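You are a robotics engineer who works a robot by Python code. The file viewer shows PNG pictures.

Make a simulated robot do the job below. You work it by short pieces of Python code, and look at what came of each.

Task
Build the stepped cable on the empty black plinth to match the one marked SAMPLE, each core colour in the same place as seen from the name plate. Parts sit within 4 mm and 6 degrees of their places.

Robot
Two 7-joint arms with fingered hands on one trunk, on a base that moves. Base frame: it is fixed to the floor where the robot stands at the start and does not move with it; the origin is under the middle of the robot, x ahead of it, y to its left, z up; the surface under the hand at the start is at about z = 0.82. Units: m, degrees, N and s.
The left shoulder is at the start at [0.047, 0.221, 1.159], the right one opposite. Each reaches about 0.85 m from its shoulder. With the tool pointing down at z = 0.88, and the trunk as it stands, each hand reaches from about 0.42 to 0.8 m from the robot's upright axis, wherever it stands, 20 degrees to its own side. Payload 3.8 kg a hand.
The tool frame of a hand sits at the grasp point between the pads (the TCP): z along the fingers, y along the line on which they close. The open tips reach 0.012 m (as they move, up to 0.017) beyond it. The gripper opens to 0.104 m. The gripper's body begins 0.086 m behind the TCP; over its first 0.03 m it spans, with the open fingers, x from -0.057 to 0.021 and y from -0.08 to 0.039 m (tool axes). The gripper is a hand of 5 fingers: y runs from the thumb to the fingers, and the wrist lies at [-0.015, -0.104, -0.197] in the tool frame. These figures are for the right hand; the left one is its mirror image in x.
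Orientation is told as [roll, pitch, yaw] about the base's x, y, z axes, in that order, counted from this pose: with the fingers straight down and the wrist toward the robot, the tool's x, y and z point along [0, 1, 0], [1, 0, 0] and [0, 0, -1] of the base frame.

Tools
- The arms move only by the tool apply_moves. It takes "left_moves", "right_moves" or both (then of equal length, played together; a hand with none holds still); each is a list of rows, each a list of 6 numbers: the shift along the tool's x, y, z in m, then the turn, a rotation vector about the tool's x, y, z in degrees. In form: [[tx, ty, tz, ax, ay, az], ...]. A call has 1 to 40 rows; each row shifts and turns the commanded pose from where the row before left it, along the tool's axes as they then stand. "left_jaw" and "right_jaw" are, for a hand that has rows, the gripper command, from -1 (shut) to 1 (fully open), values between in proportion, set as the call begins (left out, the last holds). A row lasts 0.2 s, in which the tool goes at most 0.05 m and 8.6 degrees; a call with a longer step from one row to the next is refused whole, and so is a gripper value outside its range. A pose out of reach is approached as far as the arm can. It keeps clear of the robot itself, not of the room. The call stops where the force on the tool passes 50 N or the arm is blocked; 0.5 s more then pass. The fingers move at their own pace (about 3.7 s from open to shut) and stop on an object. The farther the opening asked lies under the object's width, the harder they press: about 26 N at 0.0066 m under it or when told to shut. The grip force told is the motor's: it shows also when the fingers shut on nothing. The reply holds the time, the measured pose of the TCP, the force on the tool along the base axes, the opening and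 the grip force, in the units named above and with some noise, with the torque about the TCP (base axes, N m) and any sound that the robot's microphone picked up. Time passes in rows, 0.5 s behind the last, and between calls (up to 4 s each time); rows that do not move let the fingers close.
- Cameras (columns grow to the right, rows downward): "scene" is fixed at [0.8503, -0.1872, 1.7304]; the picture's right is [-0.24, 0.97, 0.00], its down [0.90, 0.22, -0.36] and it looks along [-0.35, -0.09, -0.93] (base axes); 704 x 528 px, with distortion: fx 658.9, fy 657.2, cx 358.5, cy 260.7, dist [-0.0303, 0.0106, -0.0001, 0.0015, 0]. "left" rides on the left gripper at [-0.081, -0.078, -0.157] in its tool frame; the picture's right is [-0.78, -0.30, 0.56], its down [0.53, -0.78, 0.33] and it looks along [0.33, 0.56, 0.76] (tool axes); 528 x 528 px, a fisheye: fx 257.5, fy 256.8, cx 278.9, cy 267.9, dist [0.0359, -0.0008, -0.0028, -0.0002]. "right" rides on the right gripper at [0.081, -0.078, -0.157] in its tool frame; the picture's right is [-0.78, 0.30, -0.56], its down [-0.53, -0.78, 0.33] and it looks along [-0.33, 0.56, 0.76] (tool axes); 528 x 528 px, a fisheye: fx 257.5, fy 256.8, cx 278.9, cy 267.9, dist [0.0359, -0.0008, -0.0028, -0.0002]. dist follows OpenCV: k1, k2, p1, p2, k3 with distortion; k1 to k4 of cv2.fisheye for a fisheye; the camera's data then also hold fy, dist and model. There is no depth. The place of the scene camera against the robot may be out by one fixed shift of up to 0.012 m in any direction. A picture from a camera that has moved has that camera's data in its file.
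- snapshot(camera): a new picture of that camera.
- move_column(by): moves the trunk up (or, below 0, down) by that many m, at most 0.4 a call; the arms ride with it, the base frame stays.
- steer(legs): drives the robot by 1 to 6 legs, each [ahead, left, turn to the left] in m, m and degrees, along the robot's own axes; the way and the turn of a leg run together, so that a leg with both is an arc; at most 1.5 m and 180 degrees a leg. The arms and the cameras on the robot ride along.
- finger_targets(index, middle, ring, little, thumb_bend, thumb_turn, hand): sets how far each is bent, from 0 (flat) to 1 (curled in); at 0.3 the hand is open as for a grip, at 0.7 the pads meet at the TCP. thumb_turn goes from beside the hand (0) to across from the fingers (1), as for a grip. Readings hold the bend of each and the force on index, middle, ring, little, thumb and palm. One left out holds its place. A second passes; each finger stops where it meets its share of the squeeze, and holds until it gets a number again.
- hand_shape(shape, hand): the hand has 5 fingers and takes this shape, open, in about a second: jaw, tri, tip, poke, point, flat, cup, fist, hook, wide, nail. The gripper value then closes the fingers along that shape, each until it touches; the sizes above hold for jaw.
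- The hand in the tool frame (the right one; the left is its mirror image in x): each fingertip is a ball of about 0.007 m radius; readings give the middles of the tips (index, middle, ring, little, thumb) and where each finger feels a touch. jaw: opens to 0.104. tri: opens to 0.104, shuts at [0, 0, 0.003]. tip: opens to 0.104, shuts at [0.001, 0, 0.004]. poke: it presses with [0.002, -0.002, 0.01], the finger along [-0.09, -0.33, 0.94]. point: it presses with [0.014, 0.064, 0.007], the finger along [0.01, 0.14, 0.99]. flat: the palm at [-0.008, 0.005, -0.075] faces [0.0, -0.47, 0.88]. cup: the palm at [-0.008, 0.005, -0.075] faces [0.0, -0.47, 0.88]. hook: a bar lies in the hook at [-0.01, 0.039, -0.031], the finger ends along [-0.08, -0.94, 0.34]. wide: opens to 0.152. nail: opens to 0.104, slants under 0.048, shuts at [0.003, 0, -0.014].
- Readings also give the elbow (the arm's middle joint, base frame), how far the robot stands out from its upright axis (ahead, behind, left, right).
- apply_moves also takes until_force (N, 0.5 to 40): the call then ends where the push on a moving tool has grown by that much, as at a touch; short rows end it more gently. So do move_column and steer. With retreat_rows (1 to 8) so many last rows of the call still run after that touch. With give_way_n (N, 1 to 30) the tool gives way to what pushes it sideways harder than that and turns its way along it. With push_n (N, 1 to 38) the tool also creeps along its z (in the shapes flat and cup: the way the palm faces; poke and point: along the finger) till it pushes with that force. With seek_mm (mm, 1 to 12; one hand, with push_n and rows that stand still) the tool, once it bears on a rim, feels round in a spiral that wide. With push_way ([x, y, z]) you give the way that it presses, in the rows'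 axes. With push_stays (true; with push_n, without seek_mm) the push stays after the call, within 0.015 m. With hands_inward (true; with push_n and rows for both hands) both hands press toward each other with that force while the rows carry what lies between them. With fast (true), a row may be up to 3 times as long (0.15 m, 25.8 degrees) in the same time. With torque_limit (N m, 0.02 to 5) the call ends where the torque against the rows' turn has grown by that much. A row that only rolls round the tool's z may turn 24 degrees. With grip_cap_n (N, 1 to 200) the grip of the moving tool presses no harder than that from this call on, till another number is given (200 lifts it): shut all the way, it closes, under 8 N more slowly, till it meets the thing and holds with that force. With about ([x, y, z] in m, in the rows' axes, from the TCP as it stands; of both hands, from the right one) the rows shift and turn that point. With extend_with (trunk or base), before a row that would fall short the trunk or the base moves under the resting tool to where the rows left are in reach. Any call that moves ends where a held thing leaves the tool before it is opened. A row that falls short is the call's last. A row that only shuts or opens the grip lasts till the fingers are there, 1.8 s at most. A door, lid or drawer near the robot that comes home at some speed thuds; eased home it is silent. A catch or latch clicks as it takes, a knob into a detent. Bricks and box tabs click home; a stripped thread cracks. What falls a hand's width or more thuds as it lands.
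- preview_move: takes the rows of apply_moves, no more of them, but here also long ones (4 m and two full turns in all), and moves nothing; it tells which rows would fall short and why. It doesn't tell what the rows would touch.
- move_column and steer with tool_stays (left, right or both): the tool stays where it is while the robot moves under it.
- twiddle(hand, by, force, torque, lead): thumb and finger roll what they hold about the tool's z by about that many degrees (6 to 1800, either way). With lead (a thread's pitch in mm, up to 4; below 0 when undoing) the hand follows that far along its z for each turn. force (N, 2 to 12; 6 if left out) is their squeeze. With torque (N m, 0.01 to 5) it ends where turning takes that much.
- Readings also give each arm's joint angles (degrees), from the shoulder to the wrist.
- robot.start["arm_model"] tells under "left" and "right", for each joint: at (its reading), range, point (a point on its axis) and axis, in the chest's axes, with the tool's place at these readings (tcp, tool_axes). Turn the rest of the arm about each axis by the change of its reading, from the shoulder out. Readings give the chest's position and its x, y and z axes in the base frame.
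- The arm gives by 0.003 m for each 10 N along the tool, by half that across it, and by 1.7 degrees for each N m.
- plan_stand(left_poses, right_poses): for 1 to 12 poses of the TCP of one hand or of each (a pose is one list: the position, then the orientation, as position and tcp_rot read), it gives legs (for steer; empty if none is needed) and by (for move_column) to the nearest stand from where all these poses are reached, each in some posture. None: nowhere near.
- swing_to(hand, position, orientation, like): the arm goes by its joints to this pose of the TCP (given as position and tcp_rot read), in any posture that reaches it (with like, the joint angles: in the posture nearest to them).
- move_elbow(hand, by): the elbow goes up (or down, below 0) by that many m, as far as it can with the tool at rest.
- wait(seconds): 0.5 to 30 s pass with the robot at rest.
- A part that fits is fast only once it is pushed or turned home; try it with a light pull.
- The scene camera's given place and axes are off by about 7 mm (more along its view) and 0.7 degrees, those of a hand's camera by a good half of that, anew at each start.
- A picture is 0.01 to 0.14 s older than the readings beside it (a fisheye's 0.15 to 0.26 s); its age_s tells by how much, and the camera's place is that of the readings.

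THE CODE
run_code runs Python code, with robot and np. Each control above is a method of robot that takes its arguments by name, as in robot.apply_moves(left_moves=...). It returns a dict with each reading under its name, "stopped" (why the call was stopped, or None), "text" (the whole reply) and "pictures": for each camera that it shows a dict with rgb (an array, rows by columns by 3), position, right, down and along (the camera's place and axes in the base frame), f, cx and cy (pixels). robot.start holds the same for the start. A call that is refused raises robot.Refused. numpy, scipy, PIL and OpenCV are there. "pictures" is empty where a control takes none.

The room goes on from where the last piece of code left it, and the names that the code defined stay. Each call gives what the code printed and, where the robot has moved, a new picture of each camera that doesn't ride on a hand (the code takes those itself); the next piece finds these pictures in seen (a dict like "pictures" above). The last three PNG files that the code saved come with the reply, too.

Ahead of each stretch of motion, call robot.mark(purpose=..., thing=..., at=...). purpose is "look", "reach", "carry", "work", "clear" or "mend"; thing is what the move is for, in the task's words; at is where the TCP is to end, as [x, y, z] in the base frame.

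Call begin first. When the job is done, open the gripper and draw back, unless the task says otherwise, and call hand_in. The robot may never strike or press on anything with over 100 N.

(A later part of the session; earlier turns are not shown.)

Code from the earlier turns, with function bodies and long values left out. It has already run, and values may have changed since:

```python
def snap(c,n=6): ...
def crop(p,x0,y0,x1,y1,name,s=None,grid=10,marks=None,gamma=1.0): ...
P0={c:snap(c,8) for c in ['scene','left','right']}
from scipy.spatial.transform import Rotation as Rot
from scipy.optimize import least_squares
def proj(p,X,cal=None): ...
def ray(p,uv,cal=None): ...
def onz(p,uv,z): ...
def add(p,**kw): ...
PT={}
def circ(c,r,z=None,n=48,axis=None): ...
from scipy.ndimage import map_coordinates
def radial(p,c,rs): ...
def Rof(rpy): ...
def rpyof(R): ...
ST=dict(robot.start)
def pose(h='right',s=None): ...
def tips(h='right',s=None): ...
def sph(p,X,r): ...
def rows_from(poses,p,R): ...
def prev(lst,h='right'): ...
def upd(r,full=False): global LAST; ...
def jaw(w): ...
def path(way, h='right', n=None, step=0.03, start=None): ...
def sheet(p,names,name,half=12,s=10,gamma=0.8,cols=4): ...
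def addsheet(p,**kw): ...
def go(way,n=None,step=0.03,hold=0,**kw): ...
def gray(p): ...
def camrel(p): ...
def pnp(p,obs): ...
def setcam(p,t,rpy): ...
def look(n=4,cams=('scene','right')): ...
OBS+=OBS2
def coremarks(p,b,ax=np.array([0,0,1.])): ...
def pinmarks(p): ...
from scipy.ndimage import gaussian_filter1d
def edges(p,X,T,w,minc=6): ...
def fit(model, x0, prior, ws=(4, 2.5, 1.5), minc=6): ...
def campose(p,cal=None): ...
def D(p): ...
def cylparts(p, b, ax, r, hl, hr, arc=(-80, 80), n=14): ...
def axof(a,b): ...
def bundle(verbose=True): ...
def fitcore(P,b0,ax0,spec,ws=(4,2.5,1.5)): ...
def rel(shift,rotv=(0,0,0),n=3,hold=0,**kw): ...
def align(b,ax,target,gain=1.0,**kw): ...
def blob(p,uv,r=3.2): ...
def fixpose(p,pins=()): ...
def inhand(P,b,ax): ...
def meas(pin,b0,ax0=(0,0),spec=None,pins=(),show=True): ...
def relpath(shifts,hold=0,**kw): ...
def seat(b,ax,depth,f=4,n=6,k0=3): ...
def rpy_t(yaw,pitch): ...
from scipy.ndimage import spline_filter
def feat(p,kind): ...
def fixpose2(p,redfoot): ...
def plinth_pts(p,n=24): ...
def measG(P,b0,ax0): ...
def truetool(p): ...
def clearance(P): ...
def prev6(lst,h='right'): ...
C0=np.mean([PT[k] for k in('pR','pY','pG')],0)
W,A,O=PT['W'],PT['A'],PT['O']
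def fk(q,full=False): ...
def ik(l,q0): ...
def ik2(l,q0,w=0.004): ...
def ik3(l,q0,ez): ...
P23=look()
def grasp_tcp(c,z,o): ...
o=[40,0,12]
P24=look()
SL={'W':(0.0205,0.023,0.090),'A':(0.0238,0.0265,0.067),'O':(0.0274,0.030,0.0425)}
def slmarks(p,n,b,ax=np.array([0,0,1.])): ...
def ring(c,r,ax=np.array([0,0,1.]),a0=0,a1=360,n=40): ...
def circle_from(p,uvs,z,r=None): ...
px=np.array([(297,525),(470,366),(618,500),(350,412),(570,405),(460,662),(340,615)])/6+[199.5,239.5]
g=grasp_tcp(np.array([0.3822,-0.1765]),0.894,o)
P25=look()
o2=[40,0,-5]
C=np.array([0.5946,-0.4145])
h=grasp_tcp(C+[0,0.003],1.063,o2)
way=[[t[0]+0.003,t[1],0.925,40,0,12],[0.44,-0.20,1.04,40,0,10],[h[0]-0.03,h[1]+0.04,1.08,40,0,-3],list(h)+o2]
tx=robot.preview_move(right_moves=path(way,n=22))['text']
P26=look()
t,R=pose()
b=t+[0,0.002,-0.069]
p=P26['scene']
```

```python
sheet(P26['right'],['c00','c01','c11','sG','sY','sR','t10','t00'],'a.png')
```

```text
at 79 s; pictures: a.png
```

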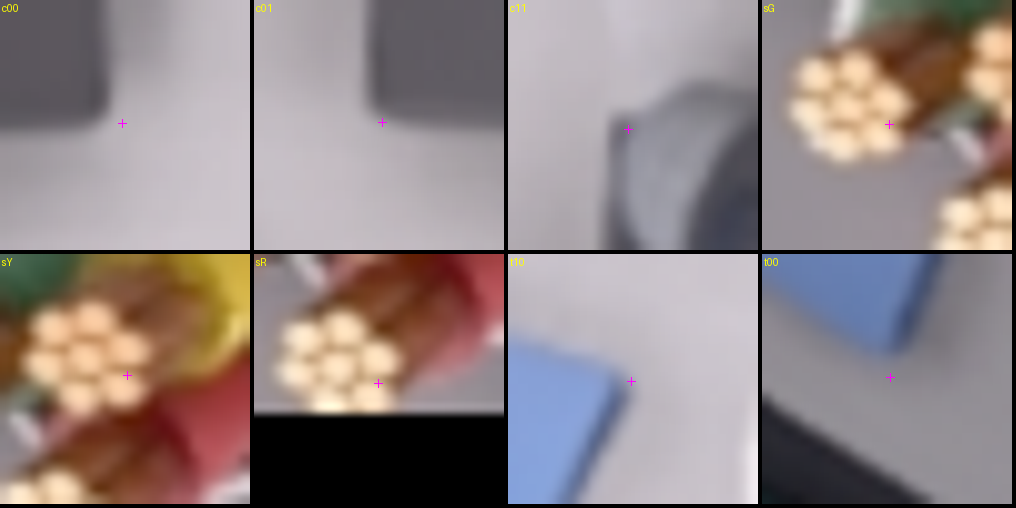

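```python
def fixpts(p,**kw):
    n0=len(OBS); addsheet(p,**kw); ob=OBS[n0:]; del OBS[n0:]
    p['d']=None; p['d']=pnp(p,ob); return ob
fixpts(P26['right'],c00=(108,108,.7),c01=(368,107,.7),c11=(610,114),sG=(850,106),sY=(86,358),sR=(338,364),t10=(620,373,.6),t00=(882,358,.7))
def fitsleeve(P,n,b0,ax0,parts,ws=(2.5,1.5,1.0),zs=0.002):
    ri,ro,h=SL[n]
    def model(x):
        b=x[:3]; ax=axof(*x[3:5]); out=[]
        for i,(c,kind,a) in enumerate(parts):
            p=P[c]
            if kind=='in': X,T=ring(b+ax*h,ri,ax,*a)
            elif kind=='out': X,T=ring(b+ax*h,ro,ax,*a)
            else: X,T=cylparts(p,b,ax,ro,*a)
            out.append((p,D(p),X,T,x[5+i]))
        return out
    x,sd,mk=fit(model,np.r_[b0,ax0,np.zeros(len(parts))],[.01,.01,zs,.1,.1]+[.2]*len(parts),ws,minc=5)
    b=x[:3]; ax=axof(*x[3:5])
    print('foot',b,'tilt deg',np.degrees(x[3:5]),'bias',x[5:].round(2),'sd mm',sd[:3]*1000); print('foot-C',(b[:2]-C)*1000,'top-C',((b+ax*h)[:2]-C)*1000); inhand(P,b,ax)
    p=P['right']; crop(p,215,250,345,420,'a.png',marks=slmarks(p,n,b,ax)[:1]+mk.get('right',[])+pinmarks(p),gamma=.9)
    p=P['scene']; crop(p,170,185,280,320,'b.png',marks=slmarks(p,n,b,ax)[:2]+mk['scene'],gamma=.8)
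    return b,ax
# centre of the three cores from the clear scene picture
tops=onz(P23['scene'],np.array([(252,160),(228,331),(398,253)])/12+[194.5,229.5],0.9805); print(tops,tops.mean(0))
C=tops.mean(0)[:2]
top=onz(P26['scene'],[199.6,214.3],1.083); bot=onz(P26['scene'],[215.7,246.6],0.993); print(top,bot)
PW=[('scene','in',(0,360)),('scene','out',(120,300)),('scene','sil',(None,(0.005,0.06),(-30,85))),('right','in',(0,360))]
b,ax=fitsleeve(P26,'W',bot,(top-bot)[:2]/0.09,PW,ws=(1.5,1.2,1.0))
```

```text
shift mm (base) [ 0.3152 -4.8631 -1.4007] rot deg (base) [0.2503 0.236  0.067 ] cost 6.702792204656109
[[ 0.5857 -0.4221  0.9805]
 [ 0.6044 -0.4183  0.9805]
 [ 0.5918 -0.4042  0.9805]] [ 0.5939 -0.4148  0.9805]
[ 0.595  -0.4165  1.083 ] [ 0.5949 -0.4162  0.993 ]
fit n 143 med abs px 0.13000625578017294
foot [ 0.594  -0.4161  0.9932] tilt deg [ 0.5641 -0.4728] bias [ 0.33  0.2  -0.04  0.11] sd mm [0.169  0.2817 0.1313]
foot-C [ 0.0444 -1.2355] top-C [ 0.9304 -1.9781]
in hand: foot mm [-41.584   -0.5997  52.9693] axis [36.4488  0.0456]
at 79 s; pictures: a.png, b.png
```

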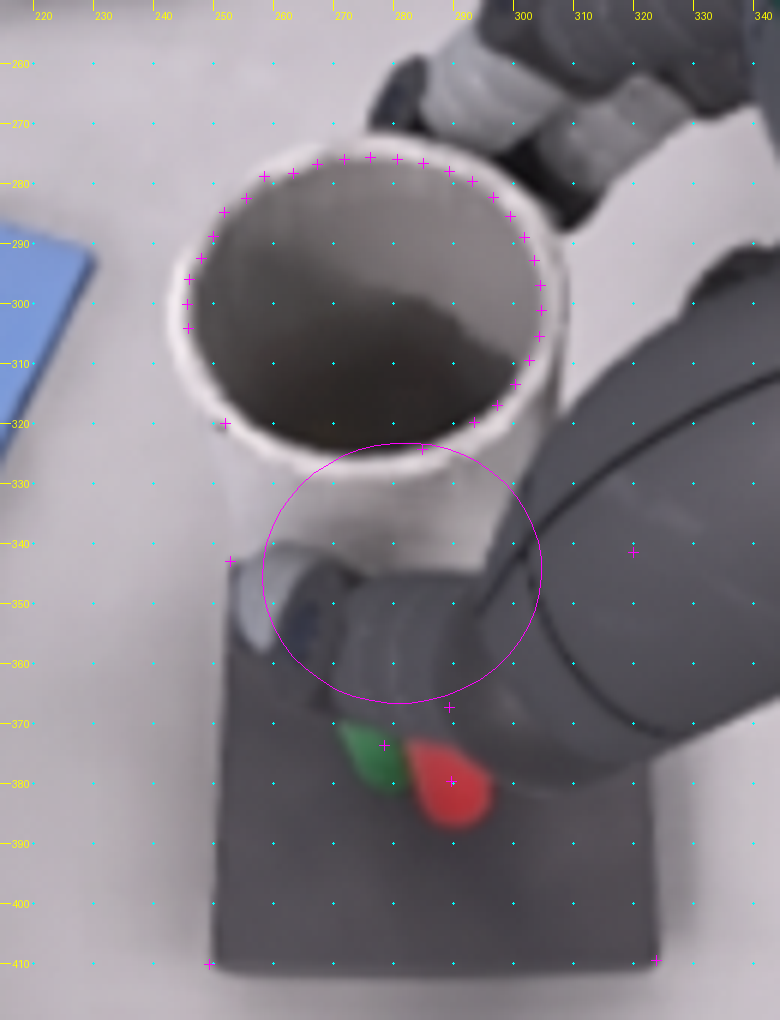

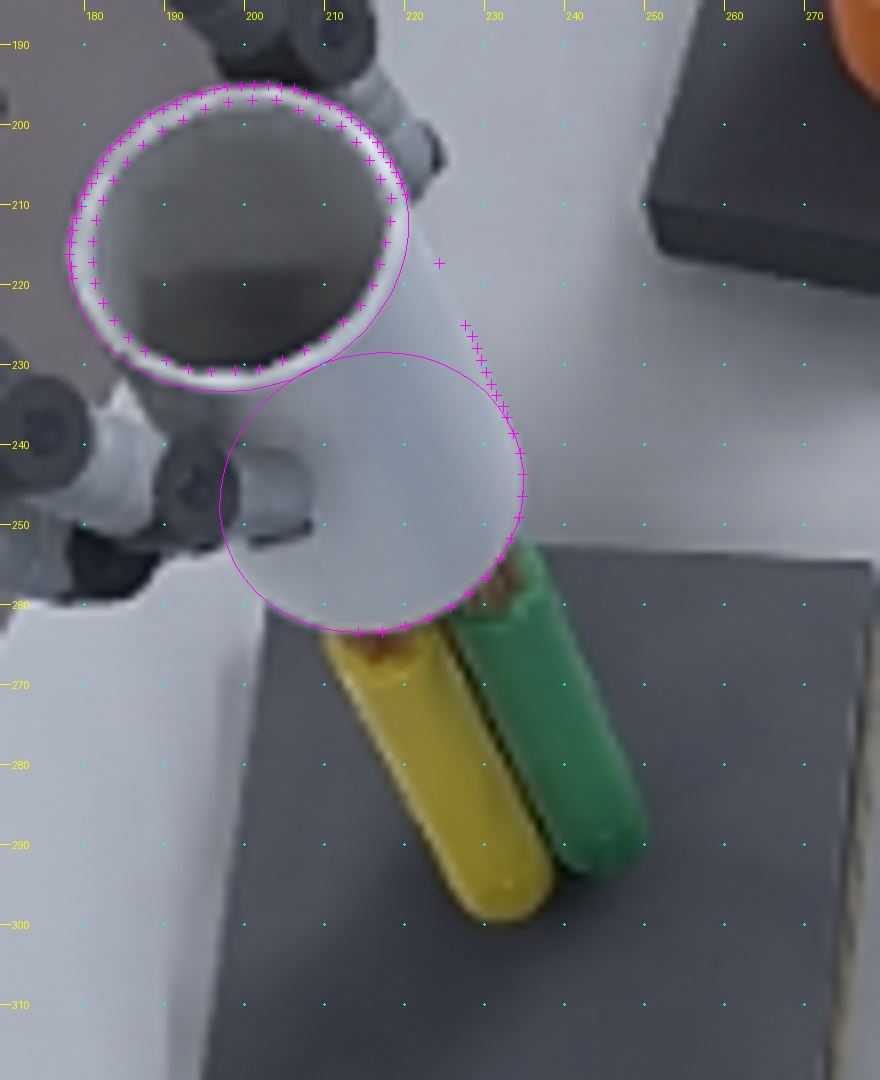

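```python
def lower(b,ax,dz,n,f=2.5,k0=1,gain=1.0,tgt=None):
    tgt=C if tgt is None else tgt
    t,R=pose(); w=np.cross(ax,[0,0,1.])*gain; Q=Rot.from_rotvec(w).as_matrix(); sh=np.r_[tgt,b[2]]+Q@(t-b)-t; sh[2]=0; print('trim',sh*1000,np.degrees(w))
    poses=[(t+sh*min(1,i/k0)+[0,0,-dz*i/n],Rot.from_rotvec(w*min(1,i/k0)).as_matrix()@R) for i in range(1,n+1)]
    z0=t[2]; upd(robot.apply_moves(right_moves=rows_from(poses,t,R),until_force=f)); return np.r_[tgt,b[2]+pose()[0][2]-z0]
def edge_lines(p):
    segs=[]
    def seg(a,b_,u0,u1,n): 
        u=np.linspace(u0,u1,n)[:,None]; segs.append((a+(b_-a)*u,np.tile((b_-a)/np.linalg.norm(b_-a),(n,1))))
    dz=np.array([0,0,-0.022])
    seg(PT['c00'],PT['c10'],.04,.35,12); seg(PT['c11'],PT['c01'],.3,.96,20)
    c=campose(p)[0]; t=PT['c00']-PT['c01']; t/=np.linalg.norm(t); d=(c-PT['c01'])@[t[1],-t[0],0]
    seg(PT['c01']+dz*(d>0),PT['c00']+dz*(d>0),.06,.94,20)
    return np.vstack([s[0] for s in segs]),np.vstack([s[1] for s in segs])
def fixpose3(p,d0):
    p['d']=d0.copy(); X,T=edge_lines(p)
    x,sd,mk=fit(lambda x:[(p,x[:6],X,T,x[6])],np.r_[d0,-0.1],[0.0012]*3+[np.radians(.08)]*3+[.1],ws=(3,1.5),minc=20)
    p['d']=x[:6]; R=campose(p)[1]; print('pic pose fix',(R@x[:3]*1000).round(2),(R@np.degrees(x[3:6])).round(2),'bias',x[6])
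b1=lower(b,ax,0.0275,6,k0=2,gain=0.7)
P27=look(); fixpose3(P27['right'],P26['right']['d'])
b,ax=fitsleeve(P27,'W',b1,[0,0],PW,ws=(1.5,1.2,1.0))
```

```text
trim [-0.5194  1.6336  0.    ] [-0.3309 -0.3948  0.    ]
stopped: None
clock: 80.7
right_position: [0.5937, -0.4126, 1.0341]
right_tcp_rot: [39.5, -0.2, -5.0]
right_contact_force: [0.1, -0.3, -1.0]
right_ft_torque: [0.0, -0.03, 0.0]
right_gripper_width: 0.0378
right_grip_force: 11.9
right_bend: [0.57, 0.55, 1.0, 1.0, 0.56, 1.0]
right_finger forces: [5.2, 5.8, 0.1, 0.1, 10.8, 0.1]
right_fingertips: [[0.0095, 0.0231, 0.0043], [-0.0075, 0.0262, 0.0037], [-0.0252, -0.0041, -0.0649], [-0.0375, -0.0055, -0.0711], [-0.0018, -0.0288, 0.0029]]
right_touch: [[0.0066, 0.0196, 0.0033], [-0.0069, 0.0216, 0.0046], -, -, [-0.0014, -0.0243, 0.0025]]
right_joint angles: [51.4, 59.2, -14.3, 72.3, 91.3, -73.0, 11.7]
right_elbow: [0.1807, -0.47, 1.0682]
right joints allow a turn about the tool's z of: [110.0, -50.0]
robot x, y, heading: [-0.0023, -0.0015, -0.0]
chest position: [0.0078, -0.0001, 1.1642]
given-derived mm [-0.6734 -0.2233 -0.4118]
fit n 59 med abs px 0.15002685572753807
pic pose fix [ 3.11 -3.71 -1.58] [ 0.29  0.19 -0.  ] bias -0.13704855157381957
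fit n 135 med abs px 0.12500524003381733
foot [ 0.5956 -0.4137  0.9658] tilt deg [-1.3317 -0.7962] bias [ 0.31  0.19  0.05 -0.23] sd mm [0.1748 0.2793 0.1345]
foot-C [1.6769 1.1438] top-C [-0.4142 -0.1064]
in hand: foot mm [-41.3359  -0.74    52.2495] axis [35.9414 -1.2728]
at 81 s; pictures: scene, a.png, b.png
```

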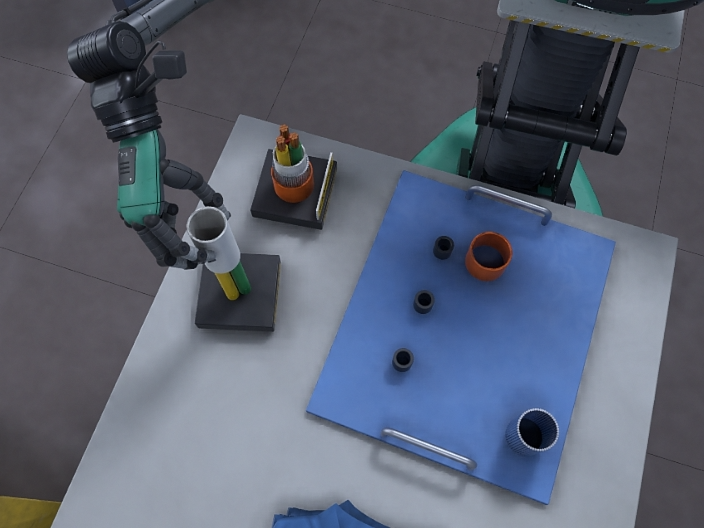

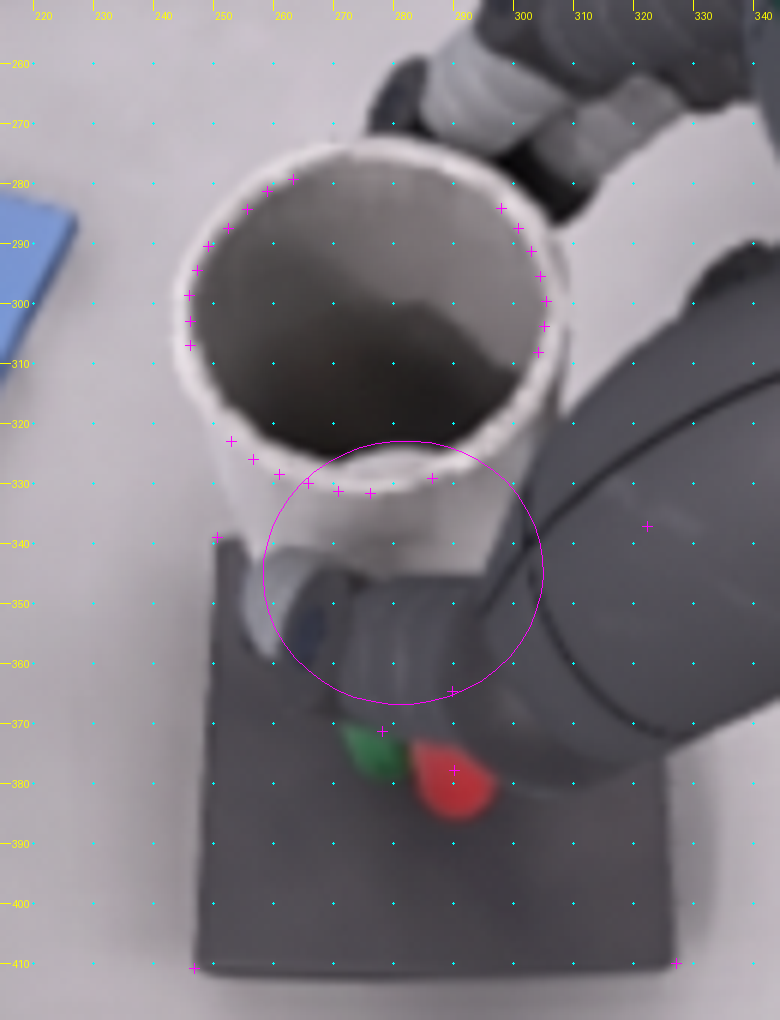

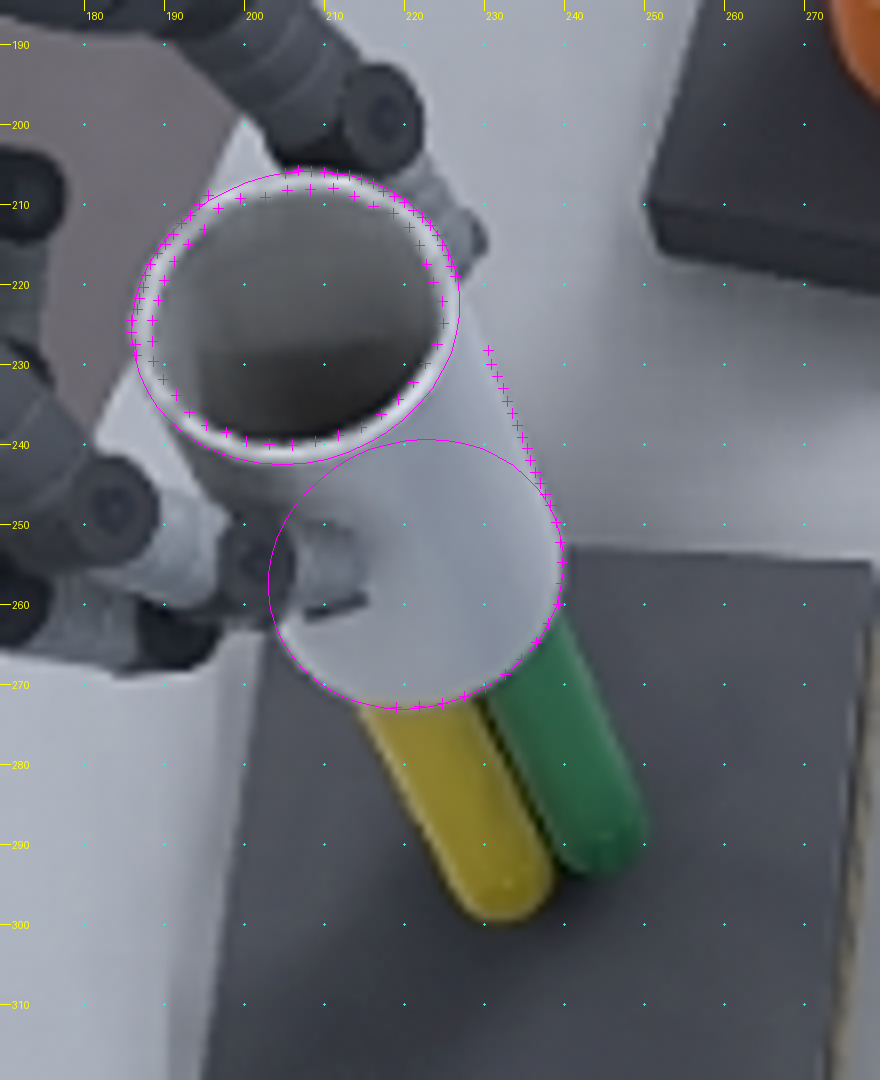

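```python
def edges(p,X,T,w,minc=6):
    uv=proj(p,X); t=proj(p,X+T*1e-4)-uv; t/=np.linalg.norm(t,axis=1)[:,None]
    nrm=np.c_[t[:,1],-t[:,0]]
    pol=p.get('pol',0)
    if pol: w=w*2
    s=np.arange(-w-1,w+1.01,0.1)
    Q=uv[:,None,:]+nrm[:,None,:]*s[None,:,None]
    if 'spl' not in p: p['spl']=[spline_filter(p['rgb'][:,:,k].astype(float),3) for k in range(3)]
    V=np.stack([map_coordinates(p['spl'][k],[Q[...,1],Q[...,0]],order=3,prefilter=False) for k in range(3)],-1)
    dV=gaussian_filter1d(V,5,axis=1,order=1)*10
    G=np.linalg.norm(dV,axis=2) if not pol else pol*dV[...,0]*1.7
    G[:,:10]=0; G[:,-10:]=0
    i=G.argmax(1); g=G.max(1); ok=(g>minc)&(i>10)&(i<len(s)-11)
    return uv+nrm*s[i][:,None],nrm,ok
def fitsleeve(P,n,b0,ax0,parts,ws=(2,1.5,1.0),zs=0.002):
    ri,ro,h=SL[n]
    for p in P.values():
        if 'spl' not in p: p['spl']=[spline_filter(p['rgb'][:,:,k].astype(float),3) for k in range(3)]
    PP={c:dict(P[c],pol=-1) for c in P}
    def model(x):
        b=x[:3]; ax=axof(*x[3:5]); out=[]
        for i,(c,kind,a) in enumerate(parts):
            p=P[c]
            if kind=='in': X,T=ring(b+ax*h,ri+x[5],ax,*a); p=PP[c]
            elif kind=='out': X,T=ring(b+ax*h,ro+x[6],ax,*a)
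            else: X,T=cylparts(p,b,ax,ro+x[6],*a)
            out.append((p,D(p),X,T,x[7+i]))
        return out
    x,sd,mk=fit(model,np.r_[b0,ax0,0,0,np.zeros(len(parts))],[.01,.01,zs,.1,.1,.0005,.0003]+[.15]*len(parts),ws,minc=5)
    b=x[:3]; ax=axof(*x[3:5])
    print('foot',b,'tilt deg',np.degrees(x[3:5]),'ri,ro',(ri+x[5])*1000,(ro+x[6])*1000,'bias',x[7:].round(2),'sd mm',sd[:3]*1000); print('foot-C',(b[:2]-C)*1000,'top-C',((b+ax*h)[:2]-C)*1000); inhand(P,b,ax)
    p=P['right']; crop(p,215,250,345,420,'a.png',marks=slmarks(p,n,b,ax)[:2]+mk.get('right',[])+pinmarks(p),gamma=.9)
    p=P['scene']; crop(p,170,185,280,320,'b.png',marks=slmarks(p,n,b,ax)[:2]+mk['scene'],gamma=.8)
    return b,ax
b,ax=fitsleeve(P26,'W',[0.594,-0.4161,0.9932],[0,0],PW)
b,ax=fitsleeve(P27,'W',[0.5956,-0.4137,0.965],[0,0],PW)
```

```text
fit n 155 med abs px 0.1921813686804
foot [ 0.5941 -0.4156  0.9936] tilt deg [ 0.6914 -0.7897] ri,ro 20.028992473242408 22.844508882866293 bias [-0.04  0.05 -0.01  0.07] sd mm [0.1722 0.2866 0.1212]
foot-C [ 0.1315 -0.7603] top-C [ 1.2173 -2.0005]
in hand: foot mm [-40.9394  -0.557   52.9483] axis [36.2128  0.199 ]
fit n 153 med abs px 0.22024467480025578
foot [ 0.596  -0.4131  0.9675] tilt deg [-1.0273 -1.049 ] ri,ro 19.863953679632612 22.8504955303685 bias [-0.11  0.07 -0.03  0.06] sd mm [0.1746 0.2887 0.1458]
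foot-C [2.0788 1.7628] top-C [0.4656 0.1156]
in hand: foot mm [-39.7581  -0.3941  51.3725] axis [35.7698 -0.9476]
at 81 s; pictures: a.png, b.png
```

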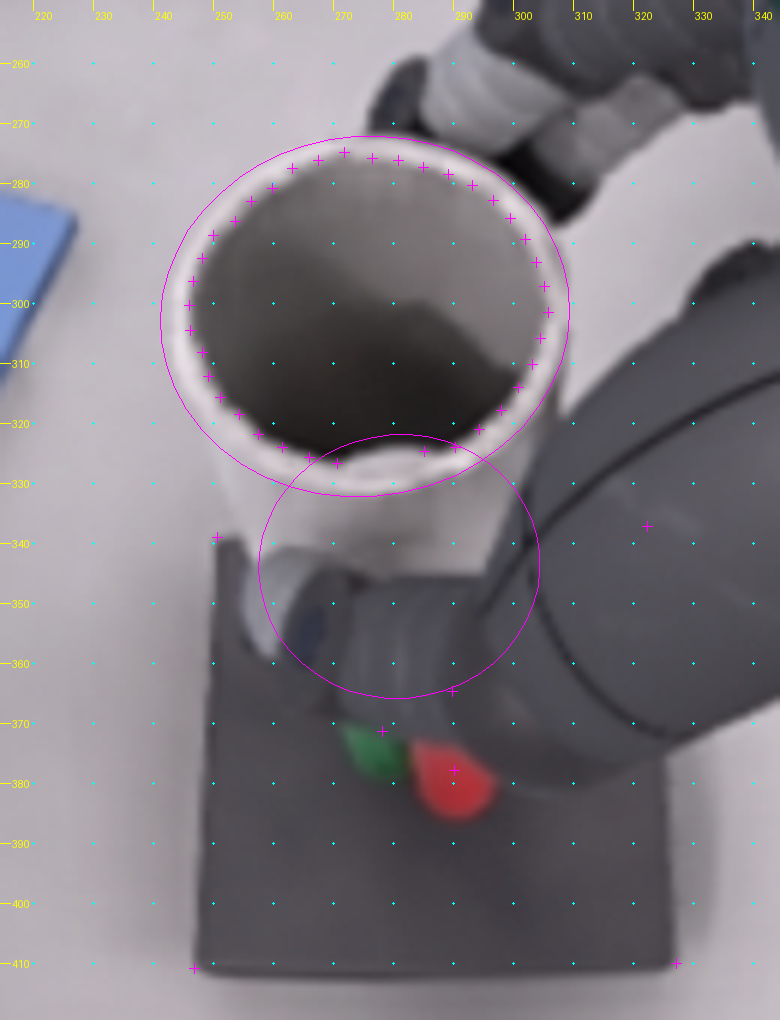

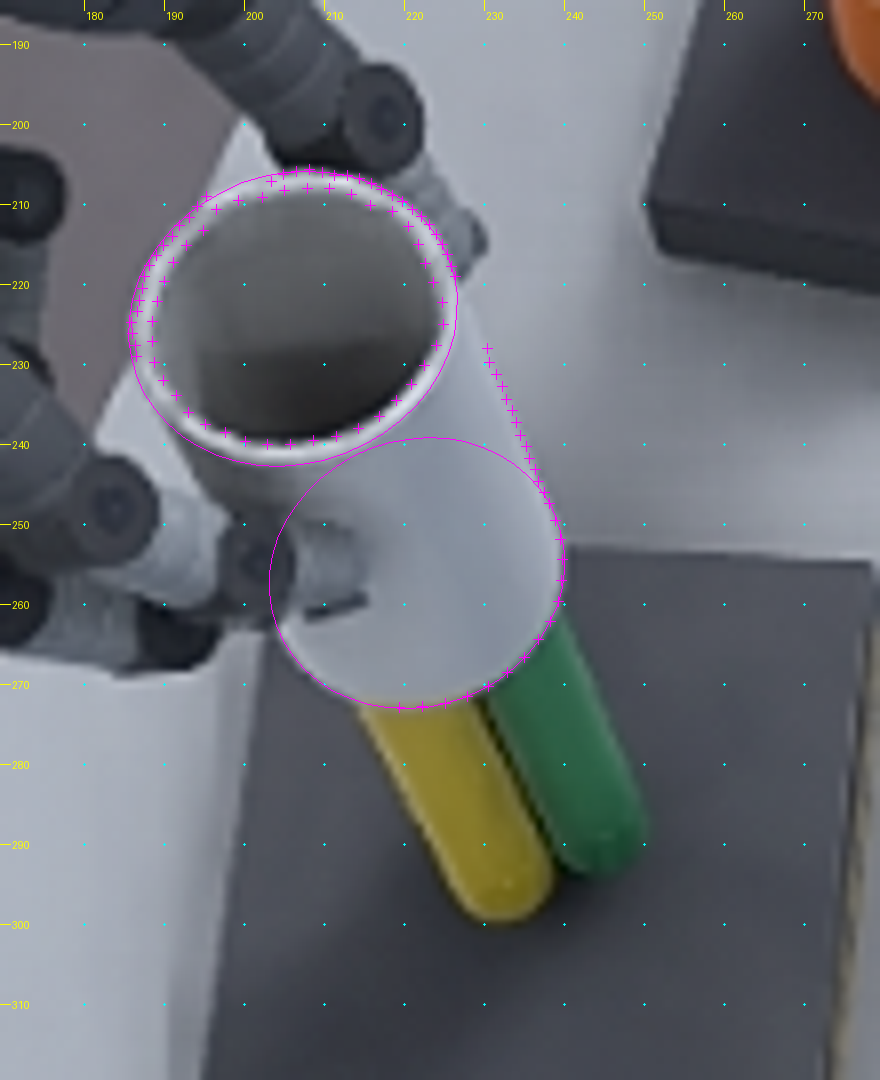

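```python
b=np.r_[C+[0.0014,0.0011],0.9652]; ax=axof(*np.radians([-1.2,-0.85]))
b1=lower(b,ax,0.016,7,k0=1,gain=0.7)
P28=look(); fixpose3(P28['right'],P26['right']['d'])
PWs=PW[:3]
b,ax=fitsleeve(P28,'W',b1,[0,0],PWs,zs=0.0003)
```

```text
trim [-0.3902 -0.3847  0.    ] [-0.5948  0.8397  0.    ]
stopped: None
clock: 82.6
right_position: [0.5932, -0.4117, 1.0182]
right_tcp_rot: [39.0, 0.7, -4.9]
right_contact_force: [-0.2, -0.4, -0.5]
right_ft_torque: [0.0, 0.03, 0.01]
right_gripper_width: 0.0379
right_grip_force: 11.8
right_bend: [0.57, 0.56, 1.0, 1.0, 0.55, 1.0]
right_finger forces: [5.2, 5.4, 0.0, 0.0, 10.6, 0.0]
right_fingertips: [[0.0095, 0.0231, 0.0043], [-0.0086, 0.0254, 0.0045], [-0.0252, -0.0041, -0.0649], [-0.0375, -0.0055, -0.0711], [0.0016, -0.0278, 0.0029]]
right_touch: [[0.0083, 0.0193, 0.003], [-0.0075, 0.0205, 0.0042], -, -, [0.0006, -0.0238, 0.0037]]
right_joint angles: [49.9, 58.9, -14.5, 72.1, 91.1, -72.4, 11.2]
right_elbow: [0.1745, -0.4629, 1.0613]
right joints allow a turn about the tool's z of: [110.0, -50.0]
robot x, y, heading: [-0.0023, -0.0015, -0.0]
chest position: [0.0079, -0.0001, 1.1642]
given-derived mm [ 0.1287 -1.5534 -1.3427]
fit n 59 med abs px 0.118705840553052
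pic pose fix [ 1.37 -4.57 -1.78] [ 0.27  0.22 -0.02] bias -0.13458941435785646
fit n 113 med abs px 0.10866833852436848
foot [ 0.5919 -0.4129  0.9493] tilt deg [ 1.0281 -1.083 ] ri,ro 20.151911422989308 22.891331661475633 bias [0.05 0.02 0.02] sd mm [0.1959 0.294  0.3002]
foot-C [-2.0234  1.945 ] top-C [-0.409   0.2445]
in hand: foot mm [-40.5556  -1.1165  53.3858] axis [35.4783  0.1785]
at 83 s; pictures: scene, a.png, b.png
```

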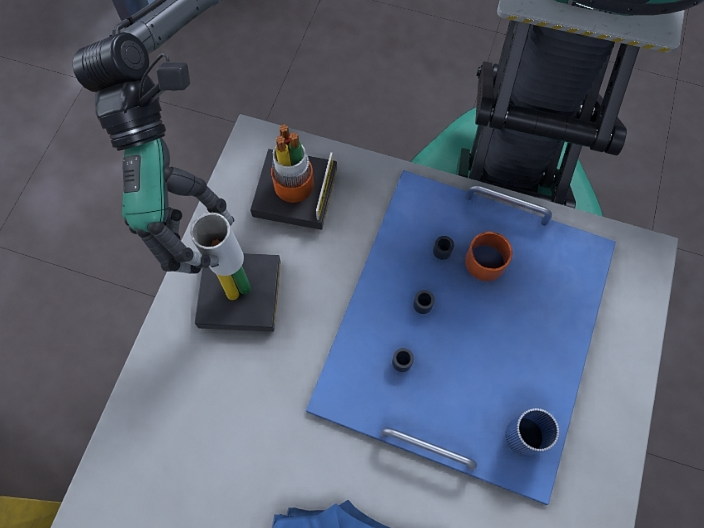

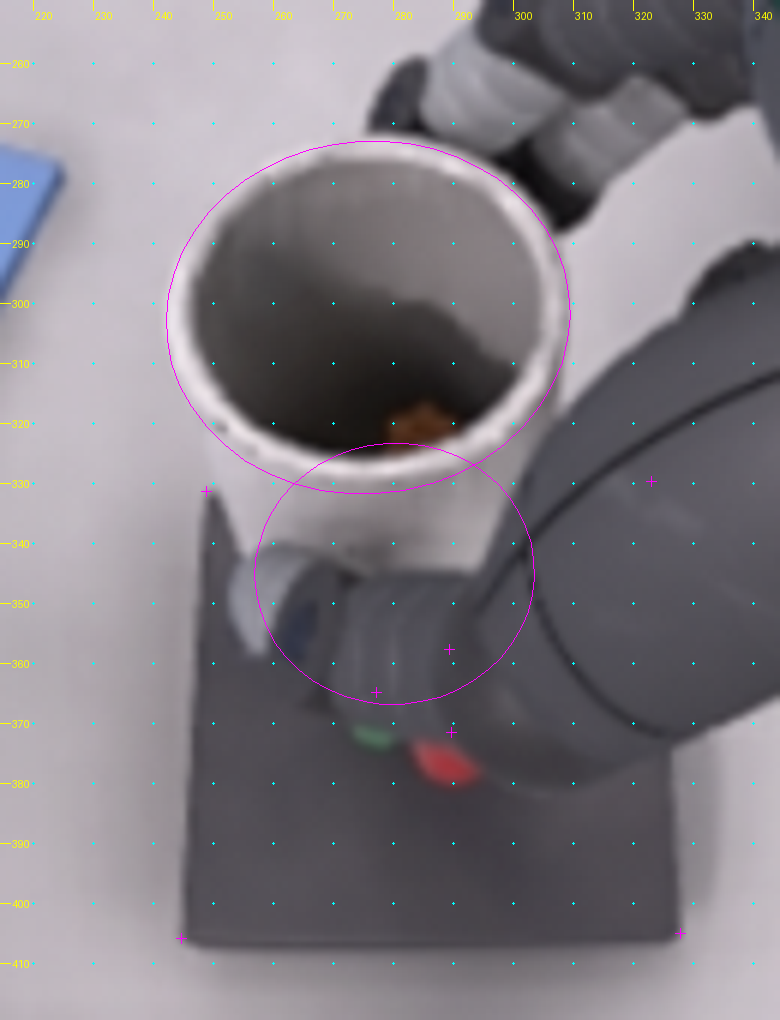

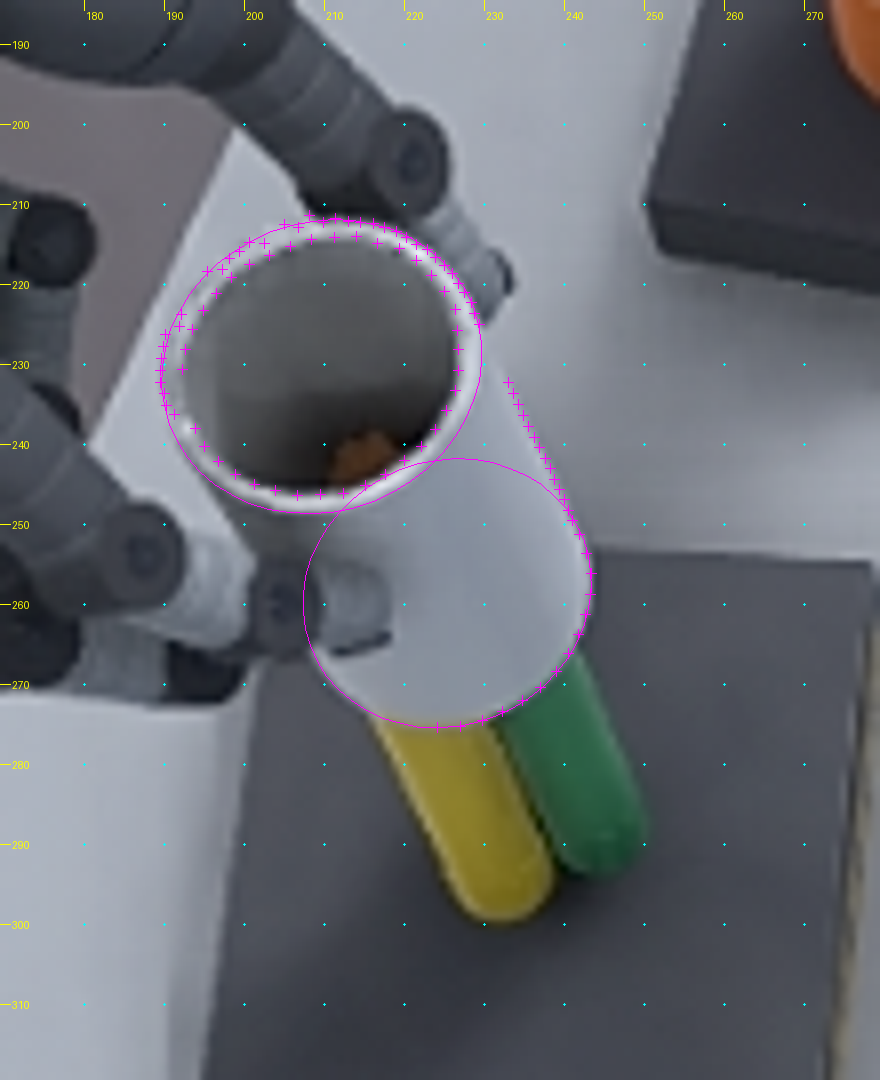

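```python
b1=lower(b,ax,0.111,24,f=3,k0=2,gain=0.7,tgt=C+[-0.0006,0.0005])
P29=look(); fixpose3(P29['right'],P26['right']['d'])
b,ax=fitsleeve(P29,'W',b1,[0,0],[('scene','out',(120,300)),('scene','in',(0,360)),('scene','sil',(None,(0.005,0.06),(-30,85)))],zs=0.0003)
```

```text
trim [ 0.5581 -0.5336  0.    ] [-0.7578 -0.7194  0.    ]
stopped: stopped in row 24 (right hand): the force on the tool changed by as much as was asked; the commanded pose now lies on the row's line, as far along as the tool got
clock: 88.2
right_position: [0.5945, -0.4147, 0.9102]
right_tcp_rot: [38.2, -0.2, -4.9]
right_contact_force: [-0.3, 1.6, 1.5]
right_ft_torque: [0.04, -0.05, -0.01]
right_gripper_width: 0.0371
right_grip_force: 12.0
right_bend: [0.57, 0.56, 1.0, 1.0, 0.55, 1.0]
right_finger forces: [4.9, 6.0, 0.0, 0.0, 11.3, 0.1]
right_fingertips: [[0.0095, 0.0231, 0.0043], [-0.0089, 0.0251, 0.0041], [-0.0252, -0.0041, -0.0649], [-0.0375, -0.0055, -0.0711], [0.0016, -0.0278, 0.0029]]
right_touch: [[0.0084, 0.0209, 0.0029], [-0.0081, 0.0213, 0.0046], -, -, [0.0017, -0.0241, 0.0026]]
right_joint angles: [38.9, 55.6, -14.1, 68.6, 93.0, -62.1, 1.0]
right_elbow: [0.1603, -0.4553, 1.0272]
right joints allow a turn about the tool's z of: [110.0, -40.0]
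robot x, y, heading: [-0.0023, -0.0015, -0.0]
chest position: [0.0076, 0.0003, 1.1637]
stopped in row 24 (right hand): the force on the tool changed by as much as was asked; the commanded pose now lies on the row's line, as far along as the tool got
given-derived mm [ 0.6409 -0.5008 -1.9061]
fit n 55 med abs px 0.10186108302279369
pic pose fix [ 2.71 -3.02 -1.31] [0.27 0.22 0.05] bias -0.12397495610323105
fit n 106 med abs px 0.08978462738318793
foot [ 0.5941 -0.4158  0.8413] tilt deg [-0.0757 -0.1948] ri,ro 20.671476867573855 23.02405438782358 bias [-0.05 -0.01  0.04] sd mm [0.201  0.3101 0.2998]
foot-C [ 0.175 -0.928] top-C [ 0.0561 -1.2341]
in hand: foot mm [-41.2758  -2.4273  53.3179] axis [35.4716 -0.0997]
at 88 s; pictures: scene, a.png, b.png
```

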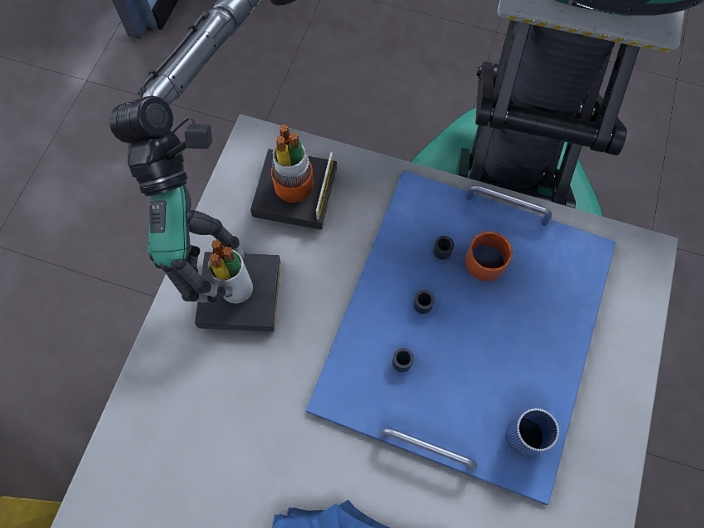

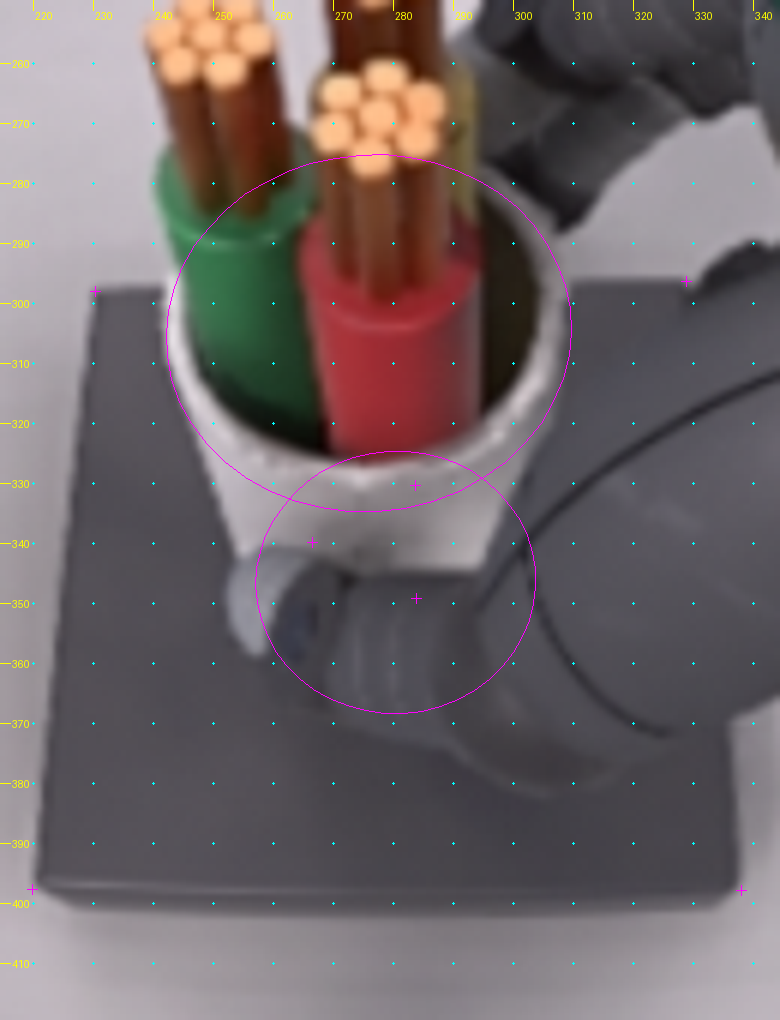

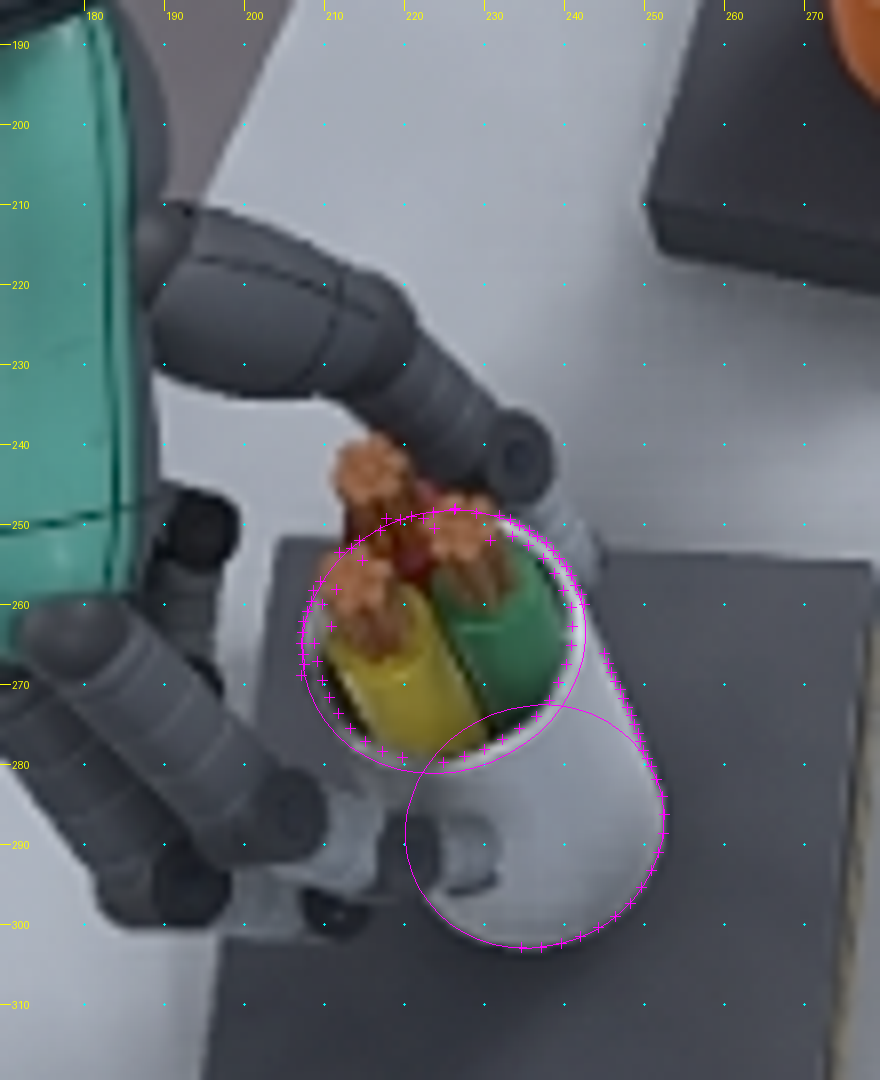

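```python
print('handle',onz(P0['scene'],[(387,432),(472,463)],0.852))
t,R=pose()
robot.mark(purpose='clear',thing='white inner sleeve',at=[t[0],t[1],1.02])
relpath([[0.0002,0.0011,0.0002]])
upd(robot.apply_moves(right_moves=[[0]*6],right_jaw=jaw(0.078)))
assert ST['right_gripper_width']>0.06
oA=[40,0,-10]; g=grasp_tcp(A+[-0.001,0.004,0],0.874,oA)
robot.mark(purpose='reach',thing='steel armour sleeve',at=g.tolist())
t,R=pose(); o=list(ST['right_tcp_rot'])
way=[[t[0],t[1],1.01]+o,[t[0]+0.015,t[1]+0.07,1.045,40,0,-5],[g[0]-0.03,g[1]-0.13,1.0,40,0,-9],[g[0],g[1],0.92]+oA]
tx=robot.preview_move(right_moves=path(way,n=28))['text']; print(tx)
assert 'every row' in tx
go(way,n=28,hold=1)
P30=look()
p=P30['right']; crop(p,200,240,350,400,'a.png',marks=slmarks(p,'A',np.r_[A[:2],0.8259])+[sph(p,X,0.007) for X in tips()[[0,1,4]]],gamma=.8)
p=P30['scene']; crop(p,190,230,280,320,'b.png',s=12,marks=slmarks(p,'W',np.r_[C0[:2],0.8416])[:2]+pinmarks(p)[3:],gamma=.8)
```

```text
handle [[ 0.7376 -0.1616  0.852 ]
 [ 0.7485 -0.0472  0.852 ]]
stopped: None
clock: 88.5
right_position: [0.5945, -0.4146, 0.9104]
right_tcp_rot: [38.2, -0.1, -5.0]
right_contact_force: [-0.5, 0.4, 0.2]
right_ft_torque: [0.01, 0.01, -0.04]
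right_gripper_width: 0.037
right_grip_force: 12.6
right_bend: [0.57, 0.56, 1.0, 1.0, 0.55, 1.0]
right_finger forces: [4.9, 6.0, 0.0, 0.0, 11.3, 0.0]
right_fingertips: [[0.0095, 0.0231, 0.0043], [-0.0089, 0.0251, 0.0041], [-0.0252, -0.0041, -0.0649], [-0.0375, -0.0055, -0.0711], [0.0003, -0.0286, 0.0034]]
right_touch: [[0.0077, 0.0204, 0.0029], [-0.0076, 0.0208, 0.005], -, -, [-0.0001, -0.0246, 0.0031]]
right_joint angles: [38.8, 55.6, -14.1, 68.8, 92.9, -62.1, 1.2]
right_elbow: [0.1603, -0.4553, 1.0272]
right joints allow a turn about the tool's z of: [110.0, -40.0]
robot x, y, heading: [-0.0023, -0.0015, -0.0]
chest position: [0.0079, 0.0001, 1.1637]
stopped: None
clock: 89.9
right_position: [0.5947, -0.4146, 0.9101]
right_tcp_rot: [38.2, -0.1, -4.9]
right_contact_force: [0.1, -0.1, -0.2]
right_mean force: [-0.08, 0.25, -0.03]
right_ft_torque: [0.01, -0.03, 0.01]
right_gripper_width: 0.0799
right_grip_force: 0.0
right_bend: [0.4, 0.4, 0.97, 0.97, 0.39, 0.99]
right_finger forces: [0.0, 0.0, 0.1, 0.0, 0.0, 0.1]
right_fingertips: [[0.009, 0.0452, 0.0041], [-0.0087, 0.0461, 0.0037], [-0.0254, -0.0049, -0.0582], [-0.0365, -0.0069, -0.0639], [-0.0003, -0.046, 0.0023]]
right_joint angles: [38.8, 55.6, -14.1, 68.8, 92.9, -62.1, 1.1]
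right_elbow: [0.1603, -0.4553, 1.0272]
right joints allow a turn about the tool's z of: [110.0, -40.0]
robot x, y, heading: [-0.0023, -0.0015, -0.0]
chest position: [0.008, 0.0, 1.1637]
every row is in reach
right fingertips at the last pose, as now bent (base frame): [[0.741, 0.021, 0.923], [0.739, 0.007, 0.911], [0.68, -0.035, 0.948], [0.675, -0.047, 0.945], [0.649, 0.03, 0.918]]
stopped: None
clock: 95.8
right_position: [0.694, 0.0191, 0.9198]
right_tcp_rot: [39.9, 0.1, -10.2]
right_contact_force: [-0.1, -0.2, 0.2]
right_ft_torque: [-0.03, 0.01, 0.01]
right_gripper_width: 0.08
right_grip_force: 0.0
right_bend: [0.4, 0.4, 0.95, 0.96, 0.39, 0.98]
right_finger forces: [0.0, 0.0, 0.0, 0.0, 0.0, 0.0]
right_fingertips: [[0.0089, 0.0461, 0.0034], [-0.0087, 0.0461, 0.0037], [-0.0254, -0.0072, -0.0558], [-0.0362, -0.0083, -0.0615], [-0.0003, -0.046, 0.0023]]
right_joint angles: [61.8, 14.3, -46.7, 69.6, 39.2, -51.3, 61.7]
right_elbow: [0.2937, -0.2727, 1.0098]
right joints allow a turn about the tool's z of: [70.0, -30.0]
robot x, y, heading: [-0.0023, -0.0015, -0.0]
chest position: [0.0081, 0.0001, 1.1637]
given-derived mm [ 0.1306  0.3032 -2.2591]
at 96 s; pictures: scene, a.png, b.png
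```

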